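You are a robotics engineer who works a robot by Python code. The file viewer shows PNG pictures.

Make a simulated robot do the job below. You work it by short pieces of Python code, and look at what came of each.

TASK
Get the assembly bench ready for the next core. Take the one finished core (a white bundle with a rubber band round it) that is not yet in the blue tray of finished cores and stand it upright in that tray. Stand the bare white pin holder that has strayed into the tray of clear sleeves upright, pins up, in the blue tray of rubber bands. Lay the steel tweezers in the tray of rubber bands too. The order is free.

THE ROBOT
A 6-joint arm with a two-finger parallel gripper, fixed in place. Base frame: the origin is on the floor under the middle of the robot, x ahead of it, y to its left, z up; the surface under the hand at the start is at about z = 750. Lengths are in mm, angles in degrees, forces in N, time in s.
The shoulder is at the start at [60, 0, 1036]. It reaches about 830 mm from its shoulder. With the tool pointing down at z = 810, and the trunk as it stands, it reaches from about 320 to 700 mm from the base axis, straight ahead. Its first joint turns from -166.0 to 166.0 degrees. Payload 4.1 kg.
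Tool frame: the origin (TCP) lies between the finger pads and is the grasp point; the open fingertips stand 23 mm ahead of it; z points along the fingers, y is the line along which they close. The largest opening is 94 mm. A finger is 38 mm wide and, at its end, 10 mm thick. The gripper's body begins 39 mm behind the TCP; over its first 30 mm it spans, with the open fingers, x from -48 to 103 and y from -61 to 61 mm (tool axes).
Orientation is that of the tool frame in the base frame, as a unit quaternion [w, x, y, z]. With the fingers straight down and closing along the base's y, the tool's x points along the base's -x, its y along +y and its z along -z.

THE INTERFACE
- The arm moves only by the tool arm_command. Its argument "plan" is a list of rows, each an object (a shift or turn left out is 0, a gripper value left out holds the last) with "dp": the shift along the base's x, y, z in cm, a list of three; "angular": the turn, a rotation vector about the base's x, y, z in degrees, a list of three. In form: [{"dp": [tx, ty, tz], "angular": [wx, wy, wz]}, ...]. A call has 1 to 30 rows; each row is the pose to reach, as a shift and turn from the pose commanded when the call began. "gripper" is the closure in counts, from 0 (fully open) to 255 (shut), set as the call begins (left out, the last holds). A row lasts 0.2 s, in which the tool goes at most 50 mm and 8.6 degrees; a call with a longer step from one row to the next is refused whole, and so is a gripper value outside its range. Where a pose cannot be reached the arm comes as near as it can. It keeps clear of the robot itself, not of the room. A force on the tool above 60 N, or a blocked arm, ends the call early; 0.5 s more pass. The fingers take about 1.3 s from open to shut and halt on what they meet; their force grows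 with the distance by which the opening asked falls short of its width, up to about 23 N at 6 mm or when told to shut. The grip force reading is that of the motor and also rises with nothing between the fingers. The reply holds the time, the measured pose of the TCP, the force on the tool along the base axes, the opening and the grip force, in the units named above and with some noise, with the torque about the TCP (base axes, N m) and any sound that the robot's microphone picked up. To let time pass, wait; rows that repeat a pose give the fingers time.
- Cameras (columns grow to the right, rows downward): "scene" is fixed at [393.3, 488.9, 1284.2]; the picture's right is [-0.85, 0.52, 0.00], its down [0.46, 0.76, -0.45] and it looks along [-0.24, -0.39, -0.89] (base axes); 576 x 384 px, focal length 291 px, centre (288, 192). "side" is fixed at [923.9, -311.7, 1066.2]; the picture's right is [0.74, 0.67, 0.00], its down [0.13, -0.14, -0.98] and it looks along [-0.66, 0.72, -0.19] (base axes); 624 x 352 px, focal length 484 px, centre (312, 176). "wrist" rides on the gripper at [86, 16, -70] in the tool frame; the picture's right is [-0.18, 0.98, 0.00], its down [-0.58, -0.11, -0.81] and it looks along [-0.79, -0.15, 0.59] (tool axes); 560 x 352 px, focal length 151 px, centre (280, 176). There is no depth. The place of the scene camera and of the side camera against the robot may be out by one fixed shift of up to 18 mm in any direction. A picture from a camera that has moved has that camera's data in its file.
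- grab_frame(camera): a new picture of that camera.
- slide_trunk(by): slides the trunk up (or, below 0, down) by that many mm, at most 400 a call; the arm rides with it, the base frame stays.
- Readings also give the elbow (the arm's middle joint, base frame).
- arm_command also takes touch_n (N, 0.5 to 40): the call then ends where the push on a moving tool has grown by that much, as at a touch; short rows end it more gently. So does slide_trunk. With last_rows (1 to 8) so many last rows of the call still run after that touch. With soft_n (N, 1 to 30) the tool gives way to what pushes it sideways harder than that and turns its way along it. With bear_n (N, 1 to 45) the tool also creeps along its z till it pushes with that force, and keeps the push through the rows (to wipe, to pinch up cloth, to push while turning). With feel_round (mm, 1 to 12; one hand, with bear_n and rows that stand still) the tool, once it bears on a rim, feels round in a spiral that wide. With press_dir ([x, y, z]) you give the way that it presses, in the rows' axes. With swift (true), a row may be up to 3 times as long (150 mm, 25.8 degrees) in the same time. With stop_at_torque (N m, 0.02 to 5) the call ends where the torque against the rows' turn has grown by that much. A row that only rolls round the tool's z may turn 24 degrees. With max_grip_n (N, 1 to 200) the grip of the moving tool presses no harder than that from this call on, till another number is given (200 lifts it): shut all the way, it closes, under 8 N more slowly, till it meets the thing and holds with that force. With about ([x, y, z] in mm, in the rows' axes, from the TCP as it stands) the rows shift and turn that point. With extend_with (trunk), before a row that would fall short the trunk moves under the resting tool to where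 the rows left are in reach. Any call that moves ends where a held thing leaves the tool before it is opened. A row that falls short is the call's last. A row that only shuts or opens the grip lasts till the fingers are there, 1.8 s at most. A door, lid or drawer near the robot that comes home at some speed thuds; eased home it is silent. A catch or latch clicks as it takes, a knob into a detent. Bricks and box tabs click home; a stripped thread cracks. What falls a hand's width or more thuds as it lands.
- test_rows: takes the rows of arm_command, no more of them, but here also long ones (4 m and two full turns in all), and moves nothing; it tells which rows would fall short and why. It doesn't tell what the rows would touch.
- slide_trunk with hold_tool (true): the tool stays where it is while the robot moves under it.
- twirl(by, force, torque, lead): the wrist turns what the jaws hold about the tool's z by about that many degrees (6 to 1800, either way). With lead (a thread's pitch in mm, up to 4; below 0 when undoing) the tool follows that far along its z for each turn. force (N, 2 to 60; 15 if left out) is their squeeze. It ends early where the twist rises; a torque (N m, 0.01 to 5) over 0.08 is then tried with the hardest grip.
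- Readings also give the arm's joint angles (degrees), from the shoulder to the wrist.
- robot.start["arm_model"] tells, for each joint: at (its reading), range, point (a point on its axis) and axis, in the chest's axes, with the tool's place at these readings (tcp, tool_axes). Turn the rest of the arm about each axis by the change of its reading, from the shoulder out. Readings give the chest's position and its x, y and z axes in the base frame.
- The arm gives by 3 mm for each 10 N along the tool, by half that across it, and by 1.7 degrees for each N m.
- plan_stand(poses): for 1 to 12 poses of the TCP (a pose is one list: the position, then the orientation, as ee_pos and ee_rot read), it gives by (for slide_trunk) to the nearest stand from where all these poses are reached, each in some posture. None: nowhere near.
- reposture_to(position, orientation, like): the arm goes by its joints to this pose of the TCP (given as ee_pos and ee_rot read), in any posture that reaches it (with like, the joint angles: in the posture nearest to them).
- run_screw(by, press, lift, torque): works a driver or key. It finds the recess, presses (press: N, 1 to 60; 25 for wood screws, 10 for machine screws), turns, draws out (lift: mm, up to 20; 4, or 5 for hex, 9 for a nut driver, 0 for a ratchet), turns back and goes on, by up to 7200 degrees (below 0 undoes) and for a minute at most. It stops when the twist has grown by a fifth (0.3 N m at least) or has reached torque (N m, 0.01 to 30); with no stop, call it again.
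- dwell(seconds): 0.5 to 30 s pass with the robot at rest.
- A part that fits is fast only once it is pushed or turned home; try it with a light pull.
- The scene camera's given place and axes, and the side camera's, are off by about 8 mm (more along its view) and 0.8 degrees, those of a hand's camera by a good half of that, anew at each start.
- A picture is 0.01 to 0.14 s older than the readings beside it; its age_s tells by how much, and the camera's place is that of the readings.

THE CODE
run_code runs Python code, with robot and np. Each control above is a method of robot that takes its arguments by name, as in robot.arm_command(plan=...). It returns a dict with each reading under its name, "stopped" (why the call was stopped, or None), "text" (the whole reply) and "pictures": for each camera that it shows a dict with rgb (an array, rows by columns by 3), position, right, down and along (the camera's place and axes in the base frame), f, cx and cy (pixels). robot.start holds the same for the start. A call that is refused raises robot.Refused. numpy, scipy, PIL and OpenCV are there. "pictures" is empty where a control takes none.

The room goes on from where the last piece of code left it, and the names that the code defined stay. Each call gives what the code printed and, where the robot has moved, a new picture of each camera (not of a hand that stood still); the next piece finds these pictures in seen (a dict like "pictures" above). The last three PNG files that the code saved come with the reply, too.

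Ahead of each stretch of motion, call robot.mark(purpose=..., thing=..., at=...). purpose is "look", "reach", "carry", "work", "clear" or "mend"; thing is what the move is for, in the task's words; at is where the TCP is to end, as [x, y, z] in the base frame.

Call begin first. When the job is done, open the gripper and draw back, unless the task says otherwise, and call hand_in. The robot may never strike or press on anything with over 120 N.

Request:
begin()

```text
The code runs in /workdir/runs/start0.
time: 0.0
ee_pos: [336.8, 289.5, 966.3]
ee_rot: [0.0, 0.0, 1.0, 0.0]
force: [0.0, -0.3, -0.3]
wrist_torque: [-0.01, 0.01, -0.04]
finger_gap: 94.3
grip_force: 0.0
joint angles: [-46.4, 15.4, 0.0, 113.7, 0.0, 50.9, 46.4]
elbow: [141.4, 82.4, 1326.0]
trunk travel left (down, up): [-466.0, 124.0]
chest position: [-0.2, 0.5, 1036.1]
chest axes: [[1.0, 0.0, 0.0], [0.0, 1.0, -0.0001], [0.0, 0.0001, 1.0]]
at 0 s; pictures: scene, wrist, side
```

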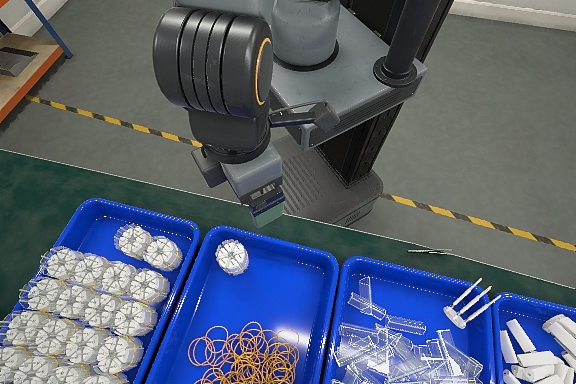

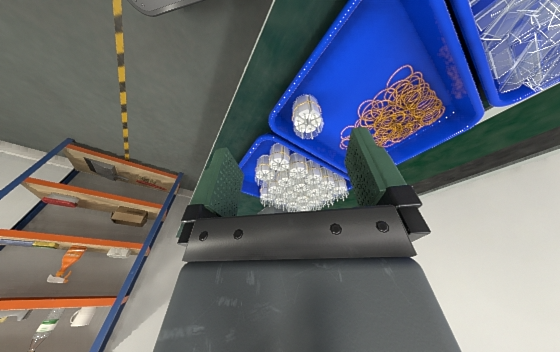

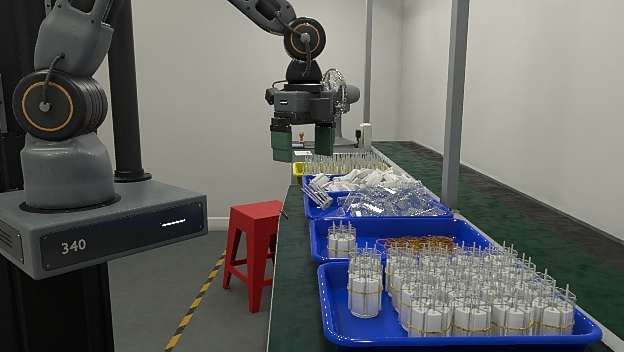

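```python
from PIL import Image
import cv2, json
S=robot.start
print({k:v for k,v in S.items() if k not in('pictures',)})
for c,p in S['pictures'].items():
    print(c,{k:v for k,v in p.items() if k!='rgb'})
def crop(p,box,s,name):
    im=Image.fromarray(p['rgb']).crop(box)
    im=im.resize((im.width*s,im.height*s),Image.BICUBIC); im.save(name)
P0=S['pictures']
crop(P0['scene'],(0,0,576,384),3,'a.png')
crop(P0['side'],(0,0,624,352),3,'b.png')
crop(P0['wrist'],(0,0,560,352),3,'c.png')
```

```text
{'stopped': None, 'text': 'time: 0.0\nee_pos: [336.8, 289.5, 966.3]\nee_rot: [0.0, 0.0, 1.0, 0.0]\nforce: [0.0, -0.3, -0.3]\nwrist_torque: [-0.01, 0.01, -0.04]\nfinger_gap: 94.3\ngrip_force: 0.0\njoint angles: [-46.4, 15.4, 0.0, 113.7, 0.0, 50.9, 46.4]\nelbow: [141.4, 82.4, 1326.0]\ntrunk travel left (down, up): [-466.0, 124.0]\nchest position: [-0.2, 0.5, 1036.1]\nchest axes: [[1.0, 0.0, 0.0], [0.0, 1.0, -0.0001], [0.0, 0.0001, 1.0]]', 'time': 0.0, 'ee_pos': [336.8, 289.5, 966.3], 'ee_rot': [0.0, 0.0, 1.0, 0.0], 'force': [0.0, -0.3, -0.3], 'wrist_torque': [-0.01, 0.01, -0.04], 'finger_gap': 94.3, 'grip_force': 0.0, 'joint angles': [-46.4, 15.4, 0.0, 113.7, 0.0, 50.9, 46.4], 'elbow': [141.4, 82.4, 1326.0], 'trunk travel left (down, up)': [-466.0, 124.0], 'chest position': [-0.2, 0.5, 1036.1], 'chest axes': [[1.0, 0.0, 0.0], [0.0, 1.0, -0.0001], [0.0, 0.0001, 1.0]], 'arm_model': {'at': [-46.44, 15.36, 0.0, 113.74, 0.0, 50.9, 46.44], 'range': [[-164.0, 164.0], [-84.0, 118.0], [0.0, 0.0], [2.0, 147.0], [-164.0, 164.0], [-115.0, 115.0], [-172.0, 172.0]], 'point': [[60.0, -0.1, -160.8], [60.0, -0.1, 0.1], [77.1, 17.8, 90.4], [141.1, 85.1, 291.5], [214.5, 162.3, 251.6], [337.0, 291.1, 107.2], [337.0, 291.1, 37.2]], 'axis': [[0.0, 0.0001, -1.0], [-0.7247, 0.6891, 0.0001], [0.0, 0.0, 0.0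], [-0.7247, 0.6891, 0.0001], [0.5347, 0.5624, -0.6307], [-0.7247, 0.6891, 0.0001], [0.0, 0.0001, -1.0]], 'slides': [False, False, False, False, False, False, False], 'tcp': [336.9, 291.1, -69.8], 'tool_axes': [[-1.0, 0.0, 0.0], [0.0, 1.0, 0.0001], [0.0, 0.0001, -1.0]]}}
scene {'position': array([ 393.3,  488.9, 1284.2]), 'right': array([-0.8547,  0.5192,  0.    ]), 'down': array([ 0.4624,  0.7612, -0.4547]), 'along': array([-0.2361, -0.3886, -0.8906]), 'f': 290.6, 'cx': 288.0, 'cy': 192.0, 'age_s': 0.07}
wrist {'position': array([ 251.2,  307.4, 1036.5]), 'right': array([1.843e-01, 9.829e-01, 4.000e-04]), 'down': array([ 0.5818, -0.1094,  0.806 ]), 'along': array([ 0.7922, -0.1483, -0.592 ]), 'f': 150.6, 'cx': 280.0, 'cy': 176.0, 'age_s': 0.077}
side {'position': array([ 923.9, -311.7, 1066.2]), 'right': array([0.738 , 0.6747, 0.    ]), 'down': array([ 0.1302, -0.1424, -0.9812]), 'along': array([-0.6621,  0.7242, -0.193 ]), 'f': 483.6, 'cx': 312.0, 'cy': 176.0, 'age_s': 0.069}
at 0 s; pictures: a.png, b.png, c.png
```

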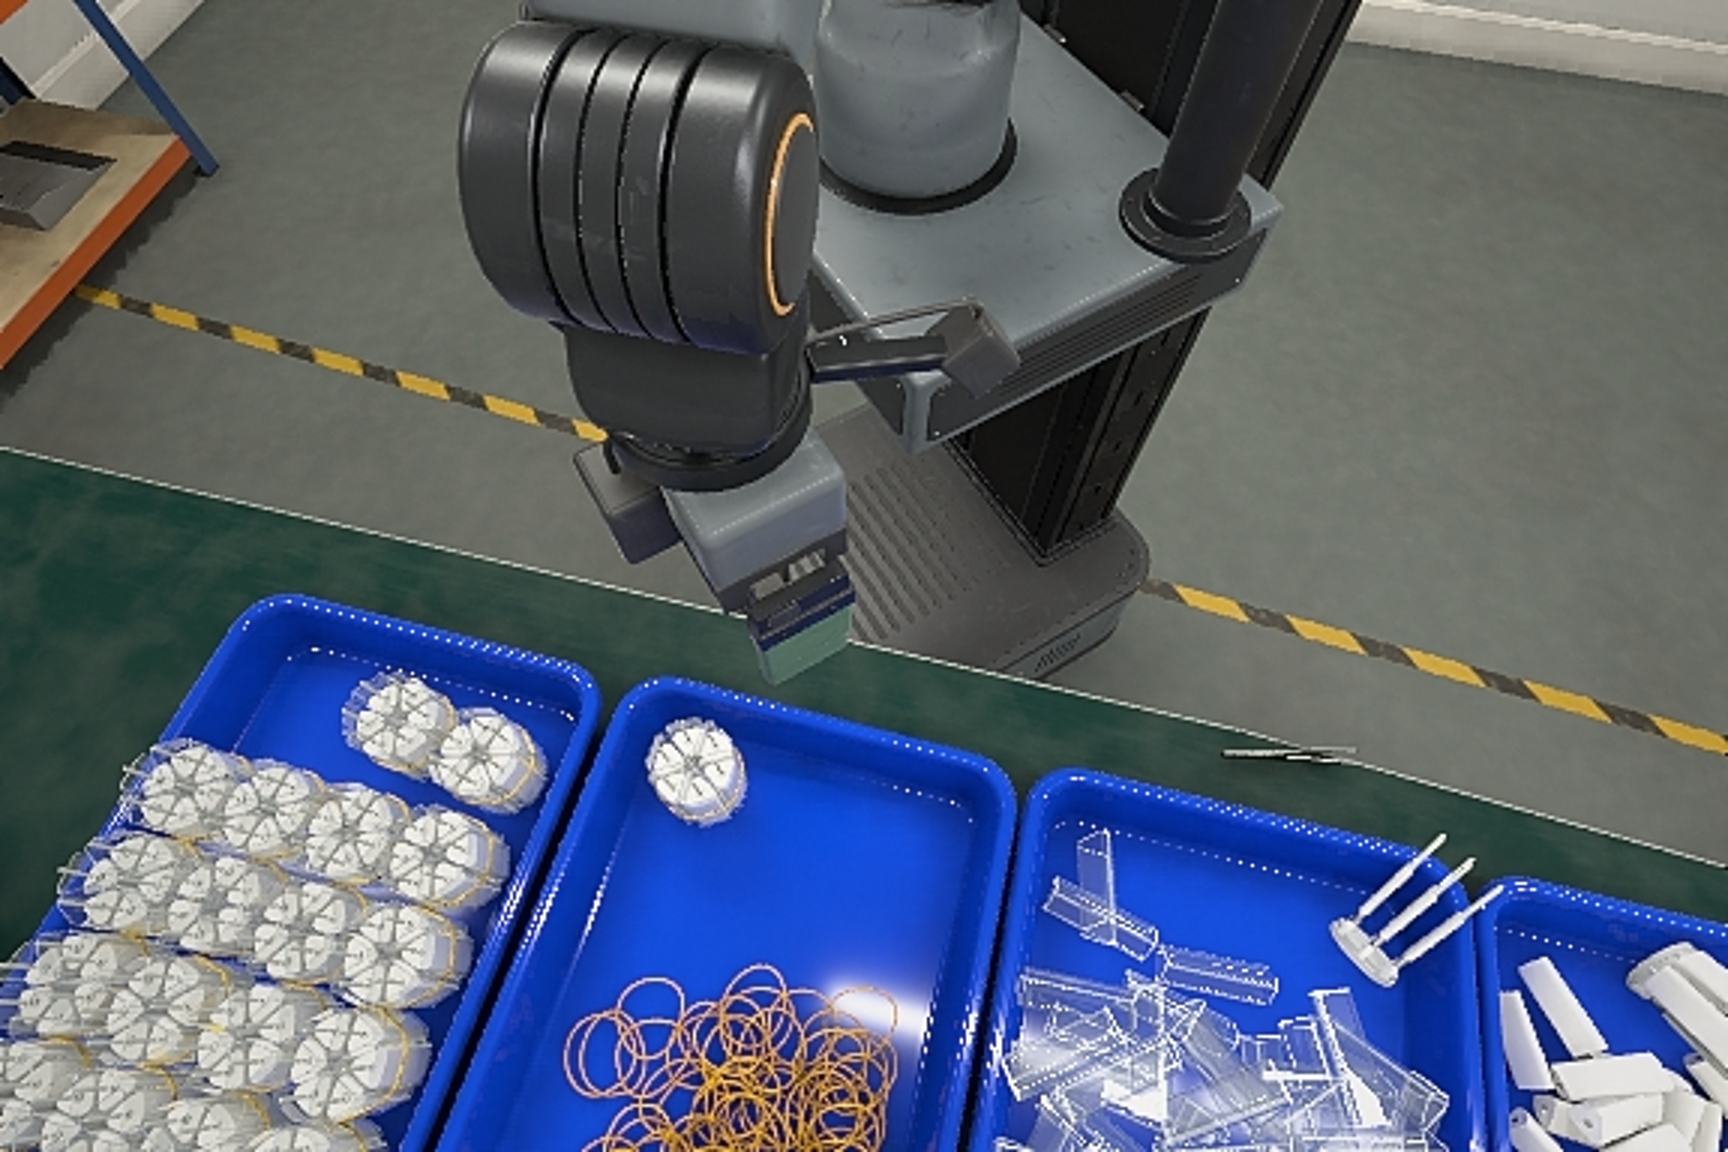

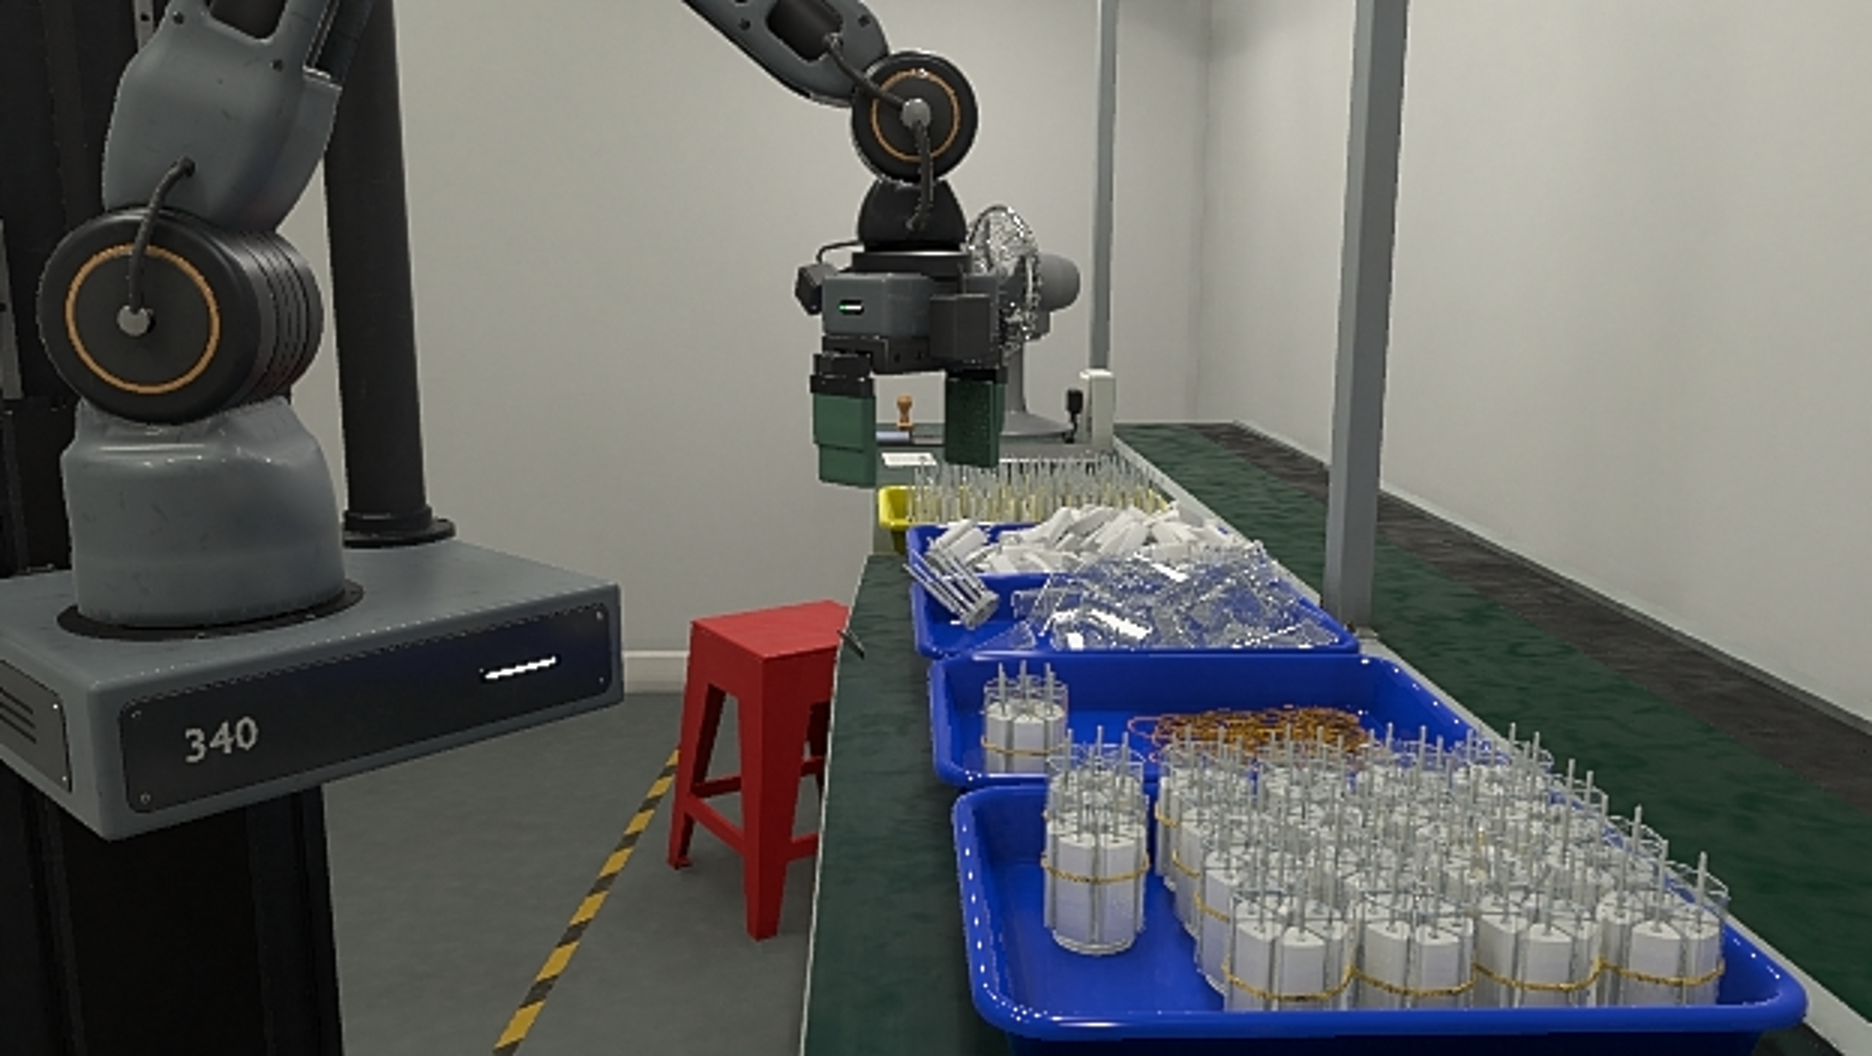

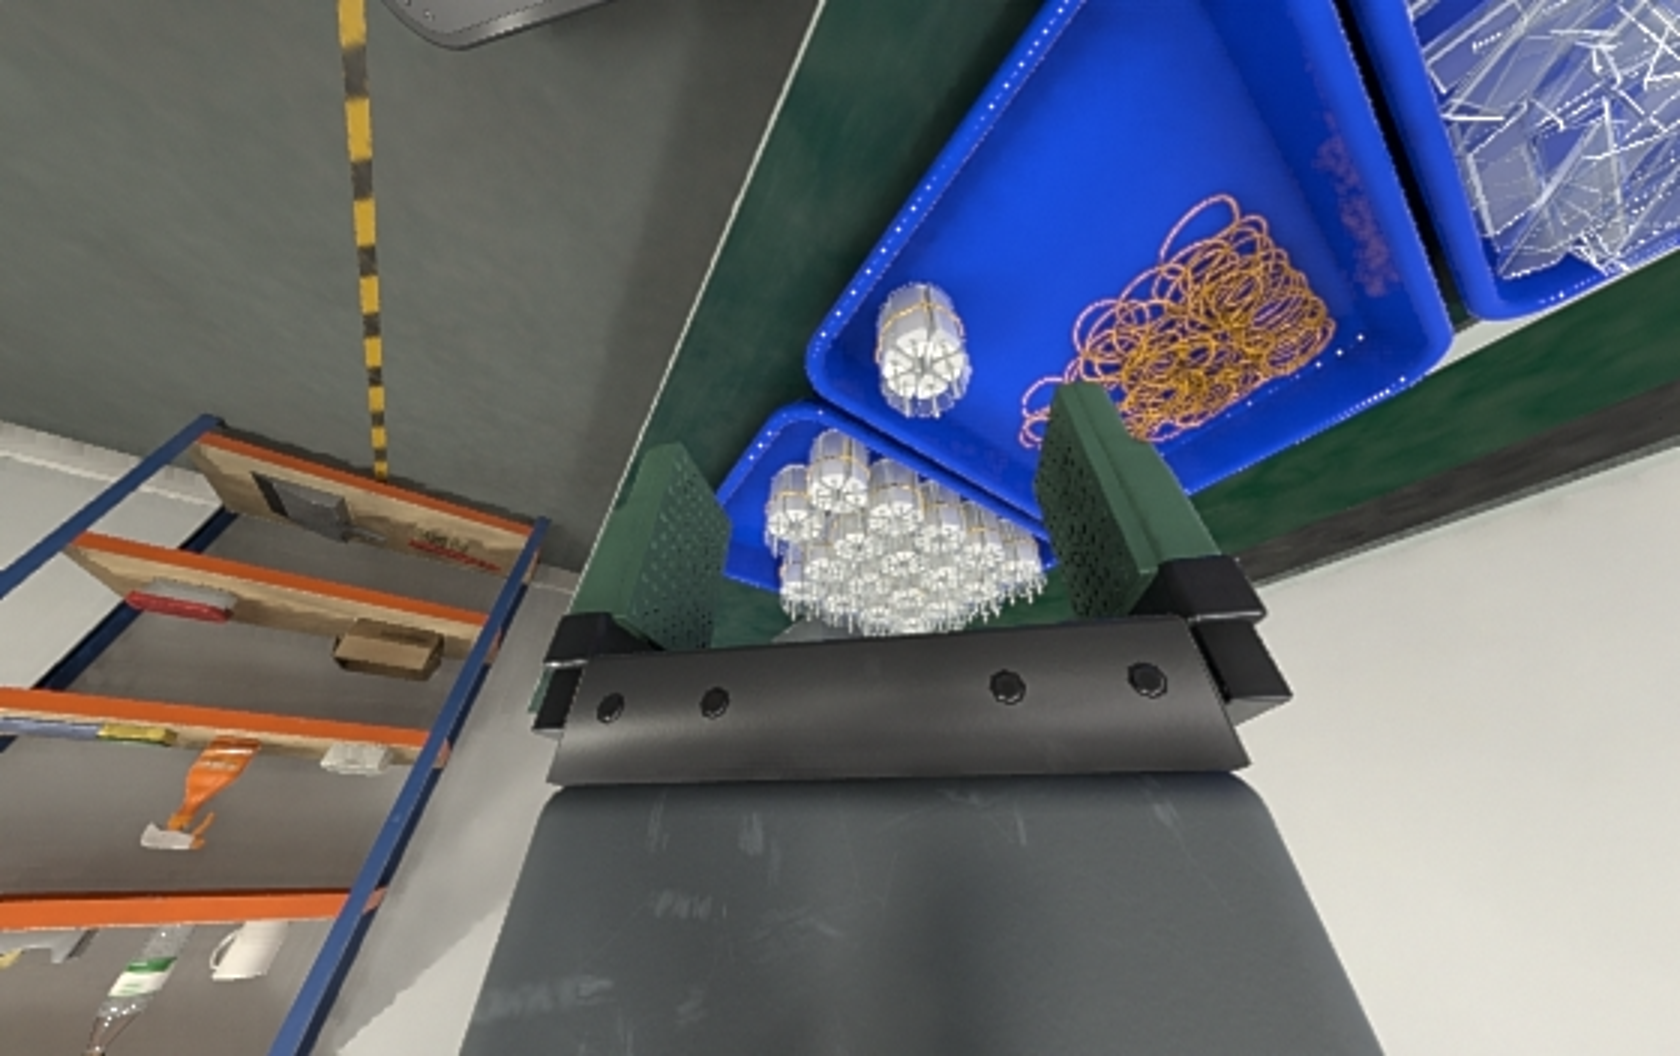

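```python
def avg(cam,n=8):
    ims=[]
    for i in range(n):
        r=robot.grab_frame(camera=cam); p=r['pictures'][cam]; ims.append(p['rgb'].astype(float))
    p=dict(p); p['rgb']=np.mean(ims,0).round().astype(np.uint8); return p
A0={c:avg(c) for c in ('scene','side','wrist')}
def grid(p,box,s,name,step=10,pts=None):
    im=Image.fromarray(p['rgb']).crop(box)
    im=np.array(im.resize((im.width*s,im.height*s),Image.LANCZOS)).copy()
    for u in range((box[0]//step+1)*step,box[2],step):
        x=int((u-box[0])*s); cv2.line(im,(x,0),(x,10),(255,255,0),1); cv2.putText(im,str(u),(x-12,24),0,0.4,(255,255,0),1)
    for v in range((box[1]//step+1)*step,box[3],step):
        y=int((v-box[1])*s); cv2.line(im,(0,y),(10,y),(255,255,0),1); cv2.putText(im,str(v),(12,y+4),0,0.4,(255,255,0),1)
    if pts is not None:
        for q in pts:
            cv2.circle(im,(int(round((q[0]-box[0])*s)),int(round((q[1]-box[1])*s))),2,(255,0,0),-1)
    Image.fromarray(im).save(name)
grid(A0['scene'],(395,230,515,340),9,'a.png')
grid(A0['side'],(270,165,370,265),10,'b.png')
grid(A0['scene'],(100,200,270,300),7,'c.png')
```

```text
at 0 s; pictures: a.png, b.png, c.png
```

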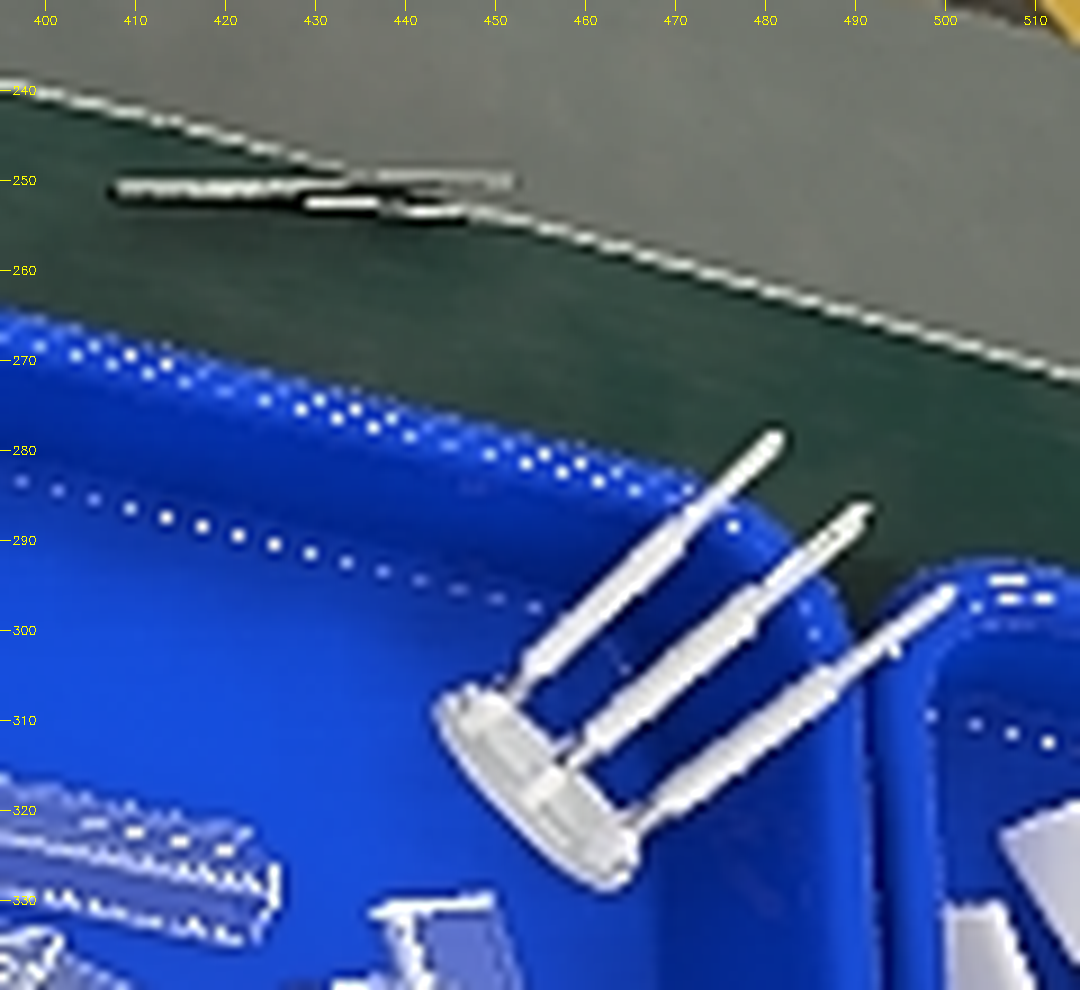

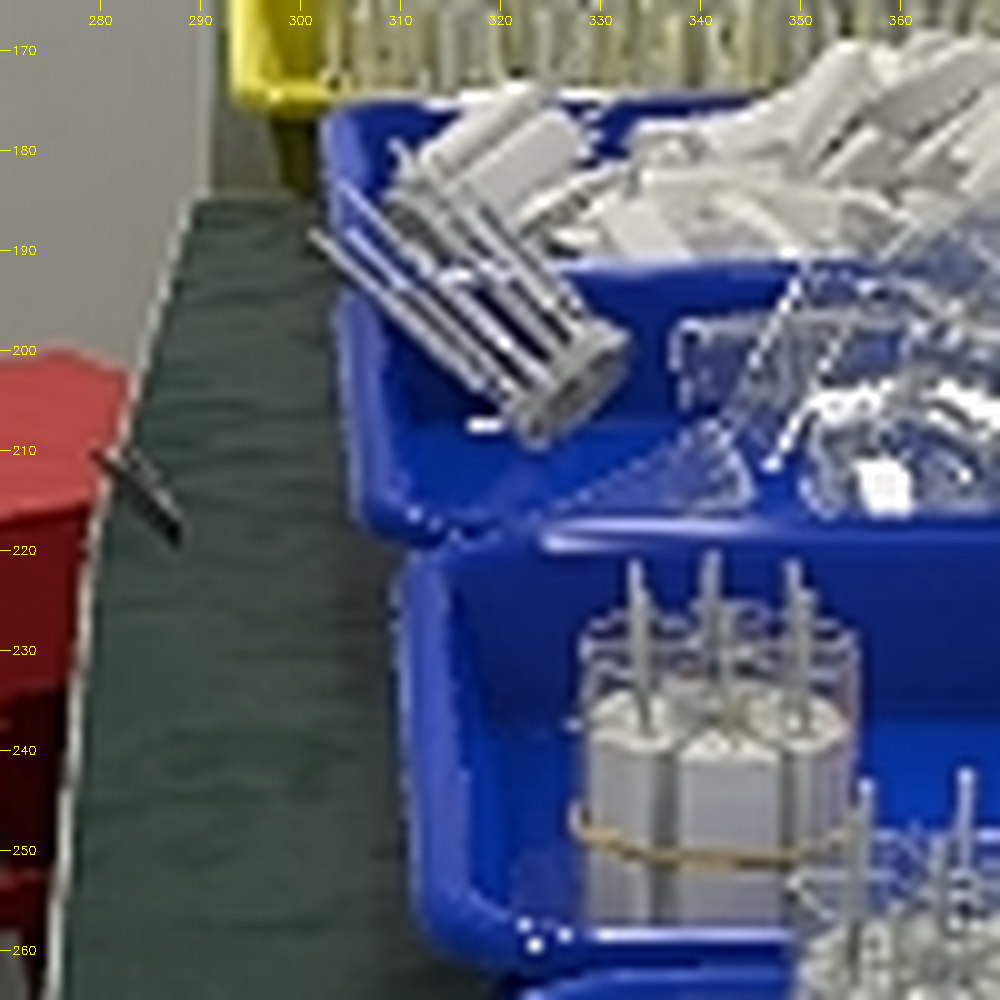

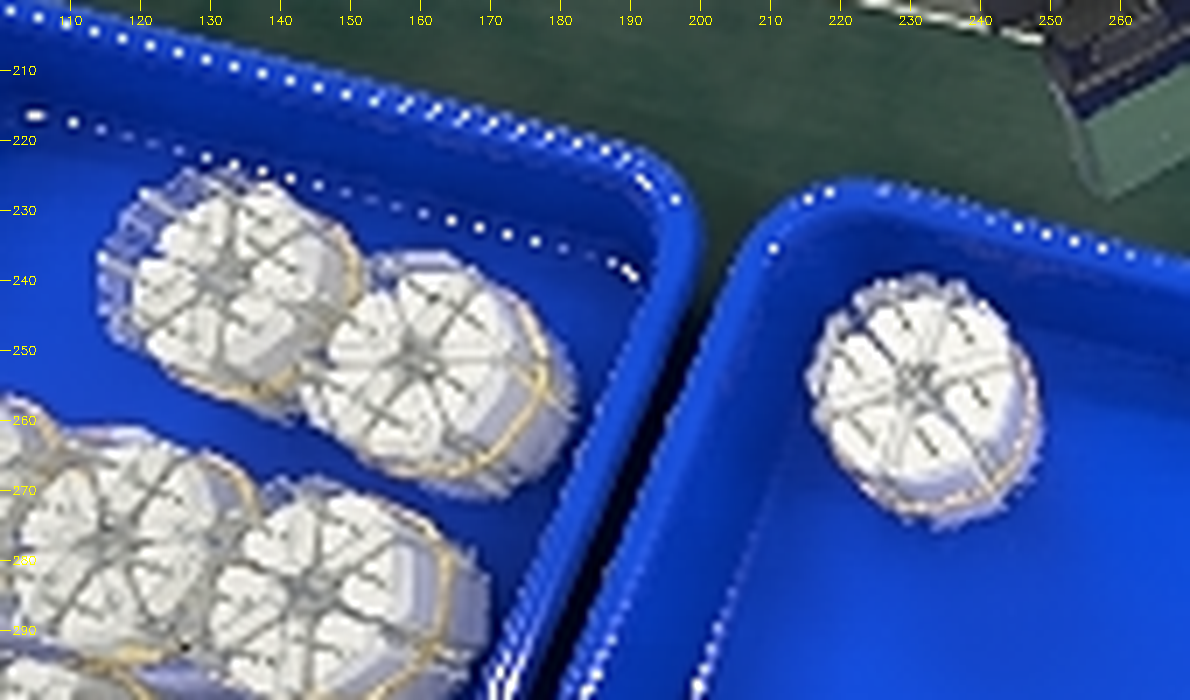

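```python
from scipy.spatial.transform import Rotation as Rot
from scipy.optimize import least_squares
np.set_printoptions(precision=1,suppress=True)
def ray(p,u,v):
    d=p['along']+p['right']*(u-p['cx'])/p['f']+p['down']*(v-p['cy'])/p['f']; return d/np.linalg.norm(d)
def onz(p,u,v,z):
    d=ray(p,u,v); return p['position']+d*(z-p['position'][2])/d[2]
def proj(p,X):
    X=np.atleast_2d(X)-p['position']; w=X@p['along']
    return np.c_[p['cx']+p['f']*(X@p['right'])/w, p['cy']+p['f']*(X@p['down'])/w]
def tri(obs):
    A=np.zeros((3,3));b=np.zeros(3)
    for p,u,v in obs:
        d=ray(p,u,v);M=np.eye(3)-np.outer(d,d);A+=M;b+=M@p['position']
    X=np.linalg.solve(A,b)
    return X,[ (proj(p,X)[0]-[u,v]).round(1) for p,u,v in obs]
sc,sd,wr=A0['scene'],A0['side'],A0['wrist']
print('core top',tri([(sc,231,254.5),(sd,341.5,236.5)]),tri([(sc,231,254.5),(wr,308.3,121.5)]),tri([(wr,308.3,121.5),(sd,341.5,236.5)]))
print('disc',tri([(sc,454,318),(sd,327.5,203.5)]))
print('tw end',tri([(sc,407.5,251.5),(sd,287.5,218.5)]))
print('tw tip',tri([(sc,452,250),(sd,279,210)]))
tcp=np.array(S['ee_pos'])
F=np.array([[x,y,-23] for x in(-19,19) for y in(-57,-47,47,57)])+tcp
grid(sd,(260,80,350,170),10,'a.png',pts=proj(sd,F))
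grid(sc,(220,160,310,240),10,'b.png',pts=proj(sc,F))
grid(wr,(190,80,420,230),6,'c.png',pts=proj(wr,F))
```

```text
core top (array([409.1, 327.9, 796. ]), [array([-0.2,  0.3]), array([-0.3, -0.1])]) (array([409.5, 329. , 807.1]), [array([-1.3, -0.7]), array([ 1.1, -1. ])]) (array([414.5, 325.9, 798.9]), [array([-1.1, -1. ]), array([ 1.3, -0.7])])
disc (array([139.8, 604.4, 757.3]), [array([-0. ,  0.2]), array([-0.1, -0. ])])
tw end (array([121.2, 478.4, 740.6]), [array([-0. ,  0.1]), array([-0.1, -0. ])])
tw tip (array([ 46.8, 520.6, 740. ]), [array([-0.1,  0.4]), array([-0.3, -0.1])])
at 0 s; pictures: a.png, b.png, c.png
```

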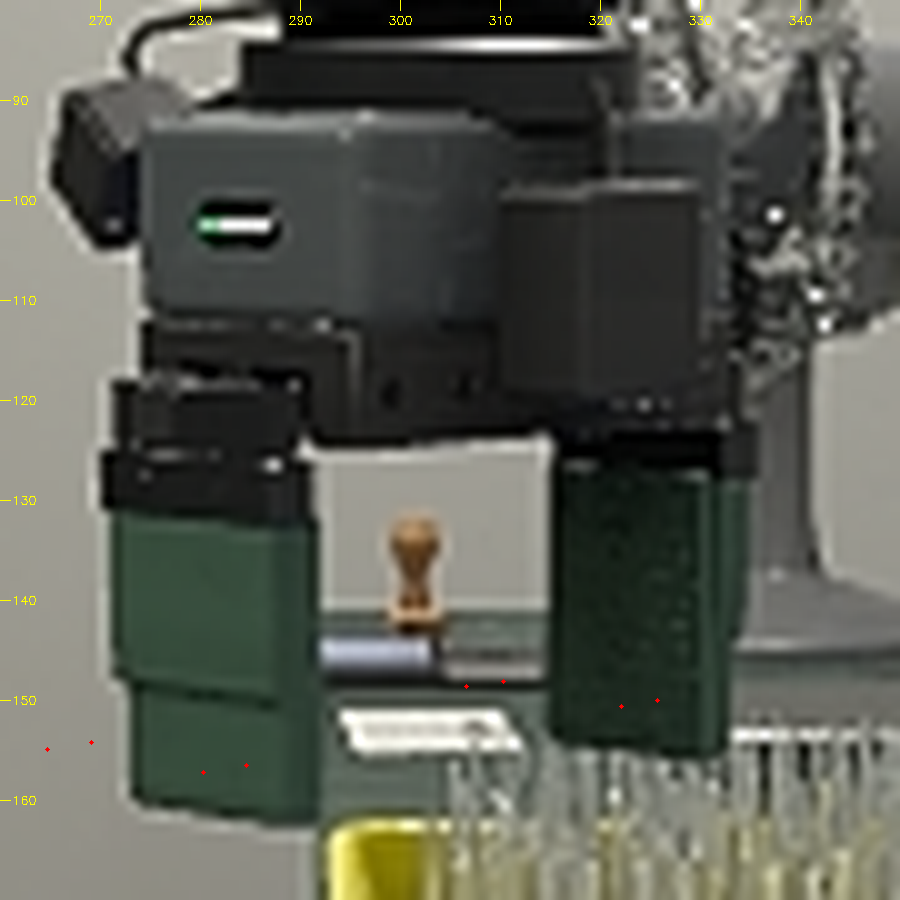

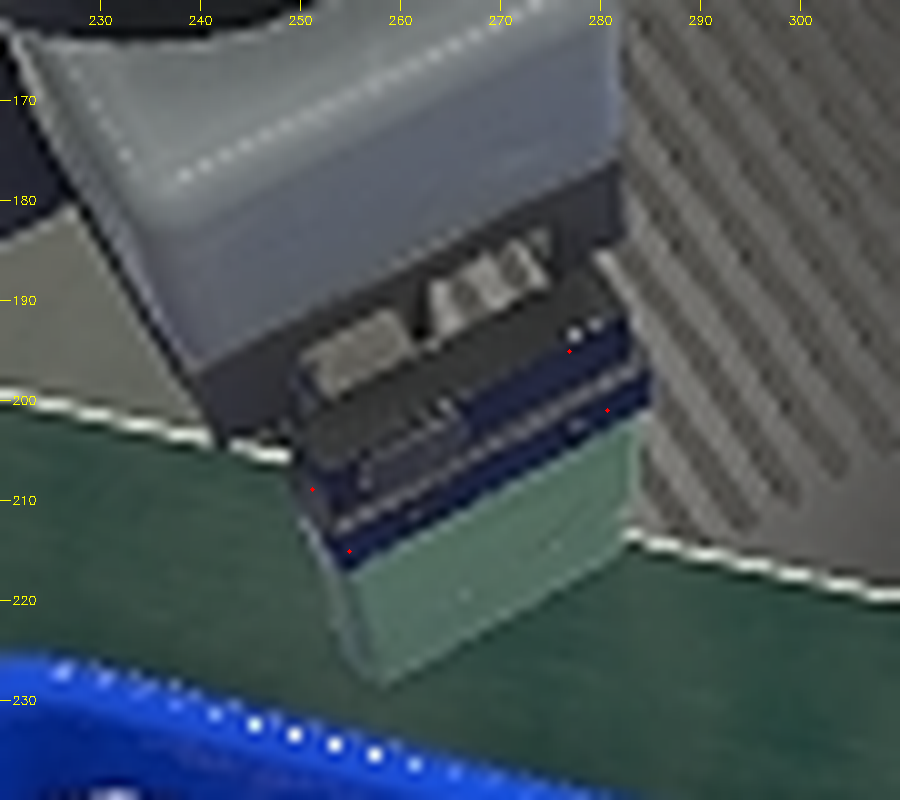

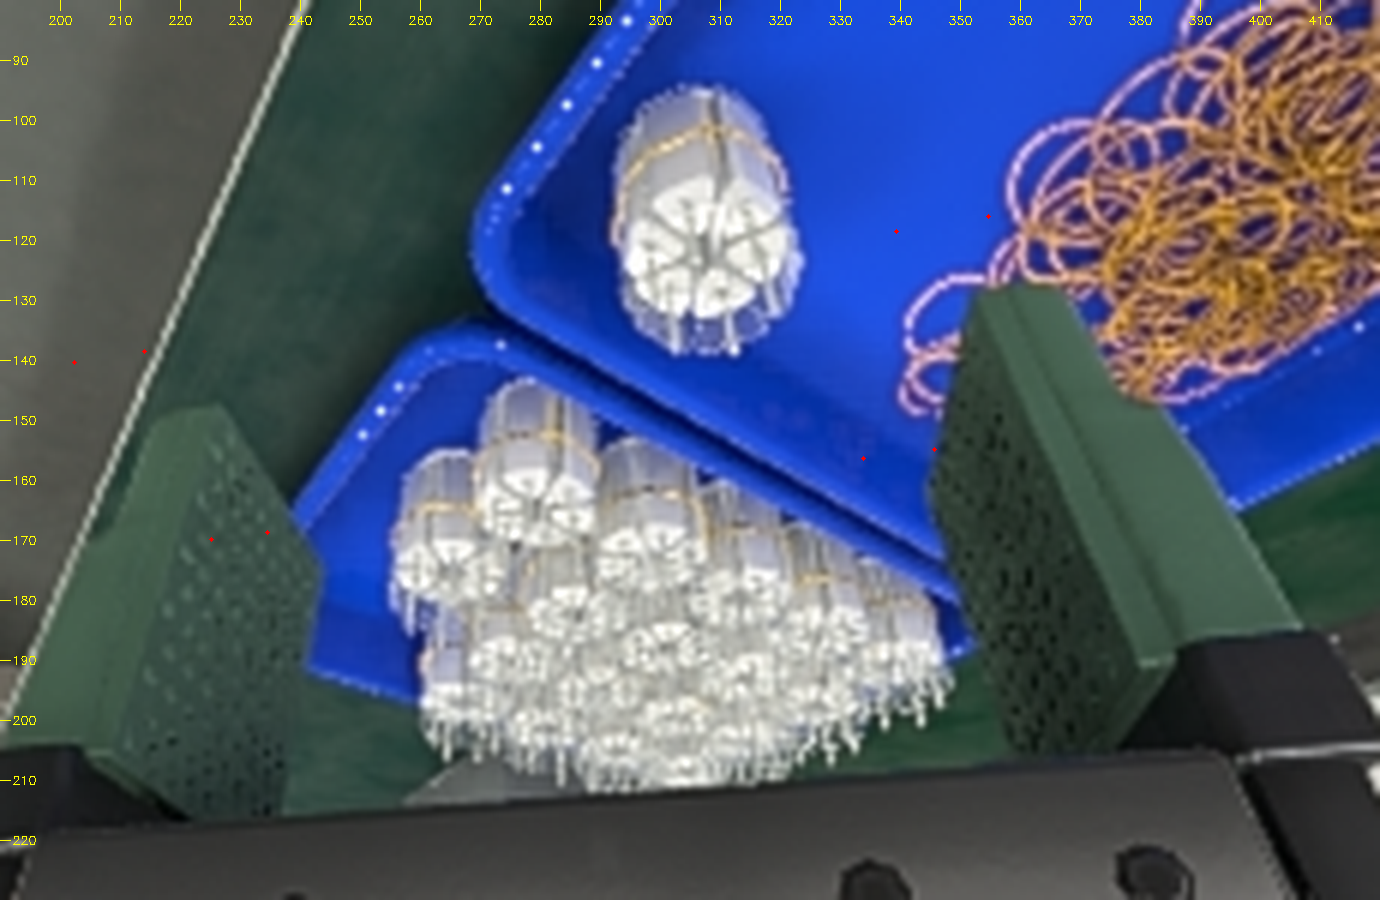

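```python
grid(wr,(205,135,260,190),16,'a.png',step=5)
grid(wr,(335,118,390,173),16,'b.png',step=5)
grid(sd,(310,210,420,330),10,'c.png')
```

```text
at 0 s; pictures: a.png, b.png, c.png
```

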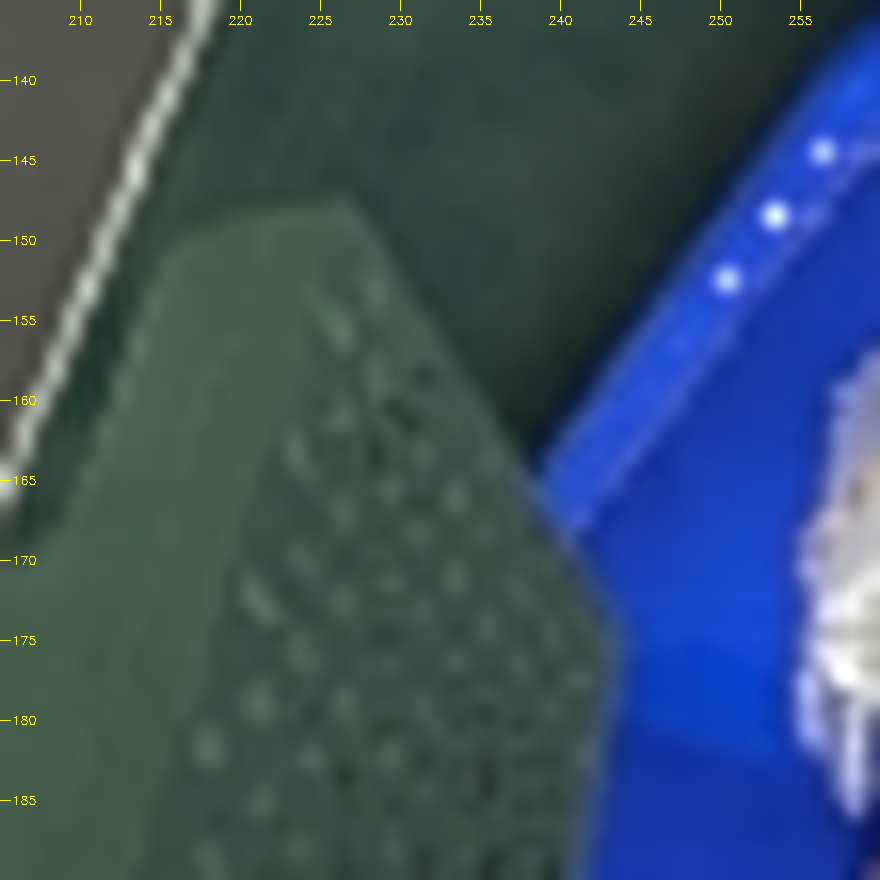

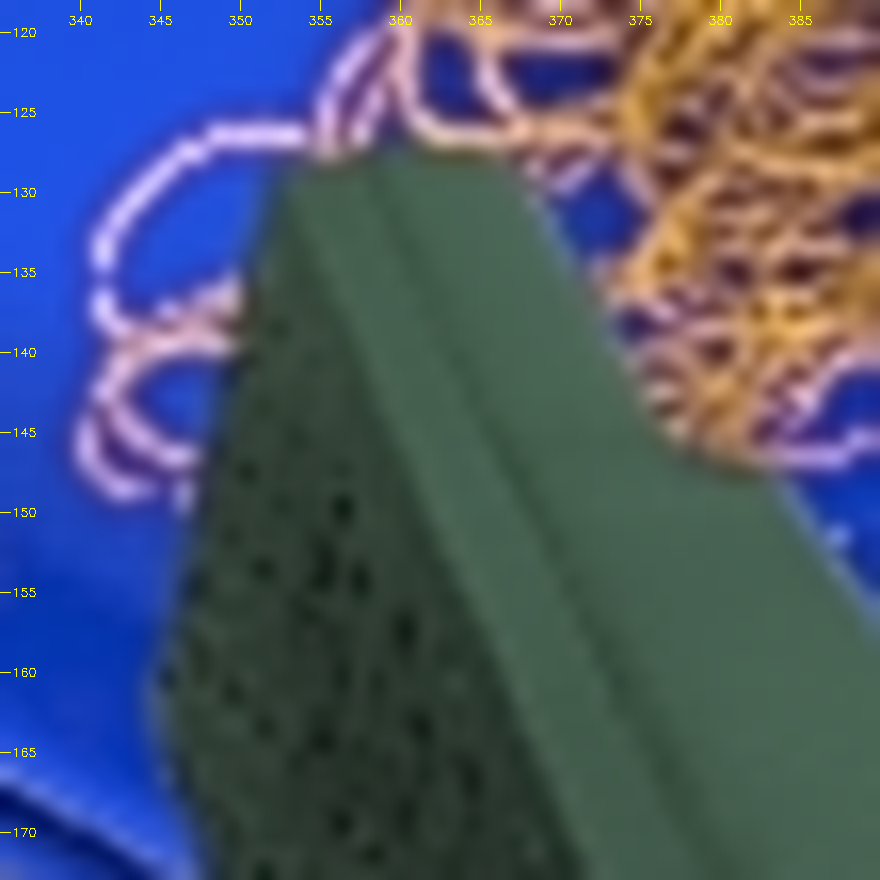

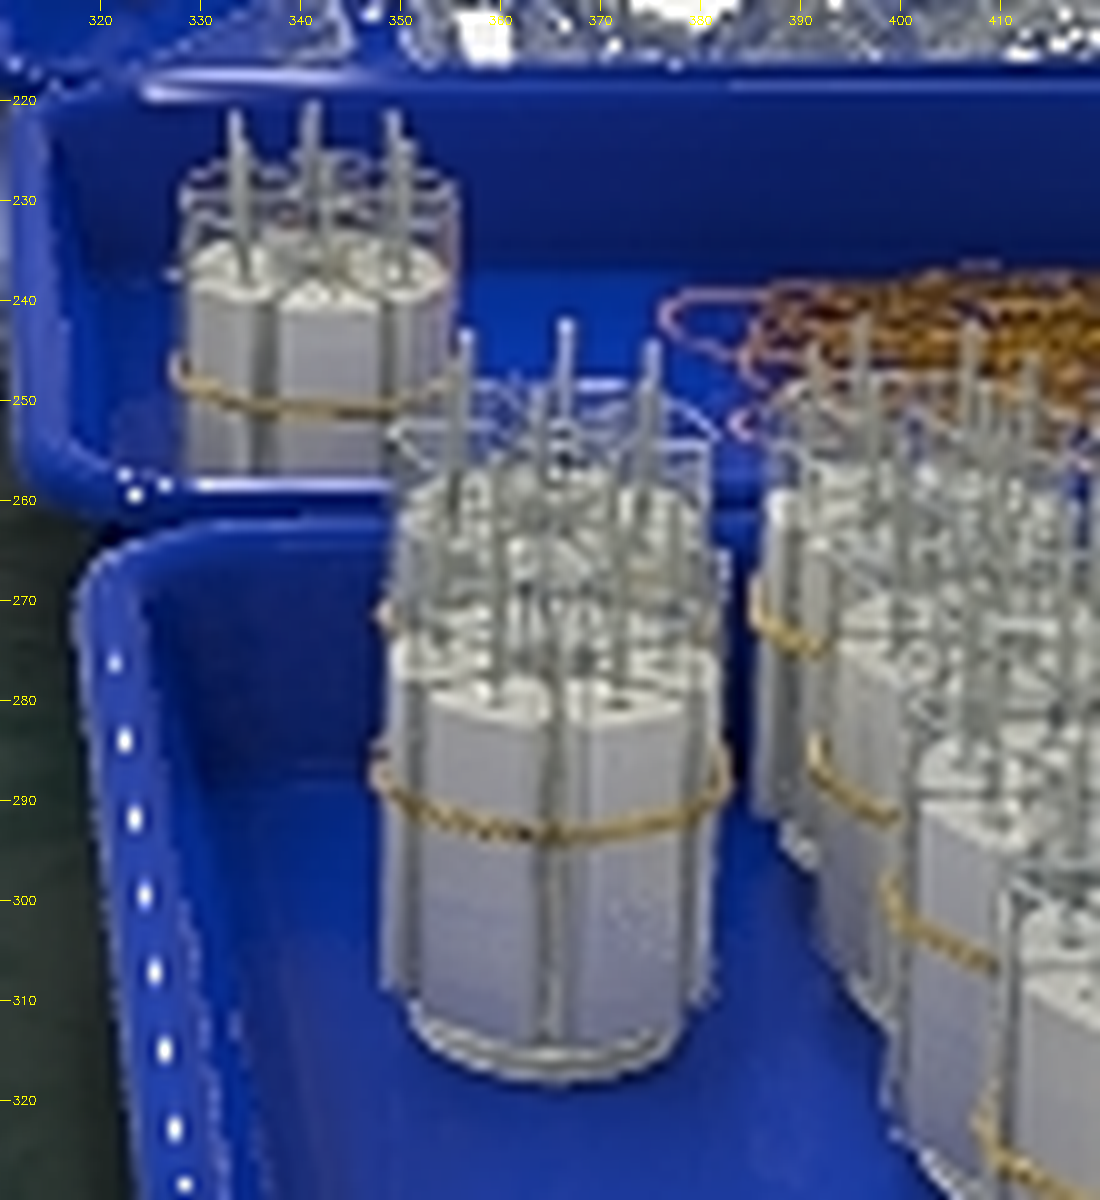

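```python
grid(wr,(250,88,350,215),10,'a.png',step=10)
grid(sc,(0,190,210,384),6,'b.png',step=10)
grid(sc,(205,230,260,285),18,'c.png',step=5)
```

```text
at 0 s; pictures: a.png, b.png, c.png
```

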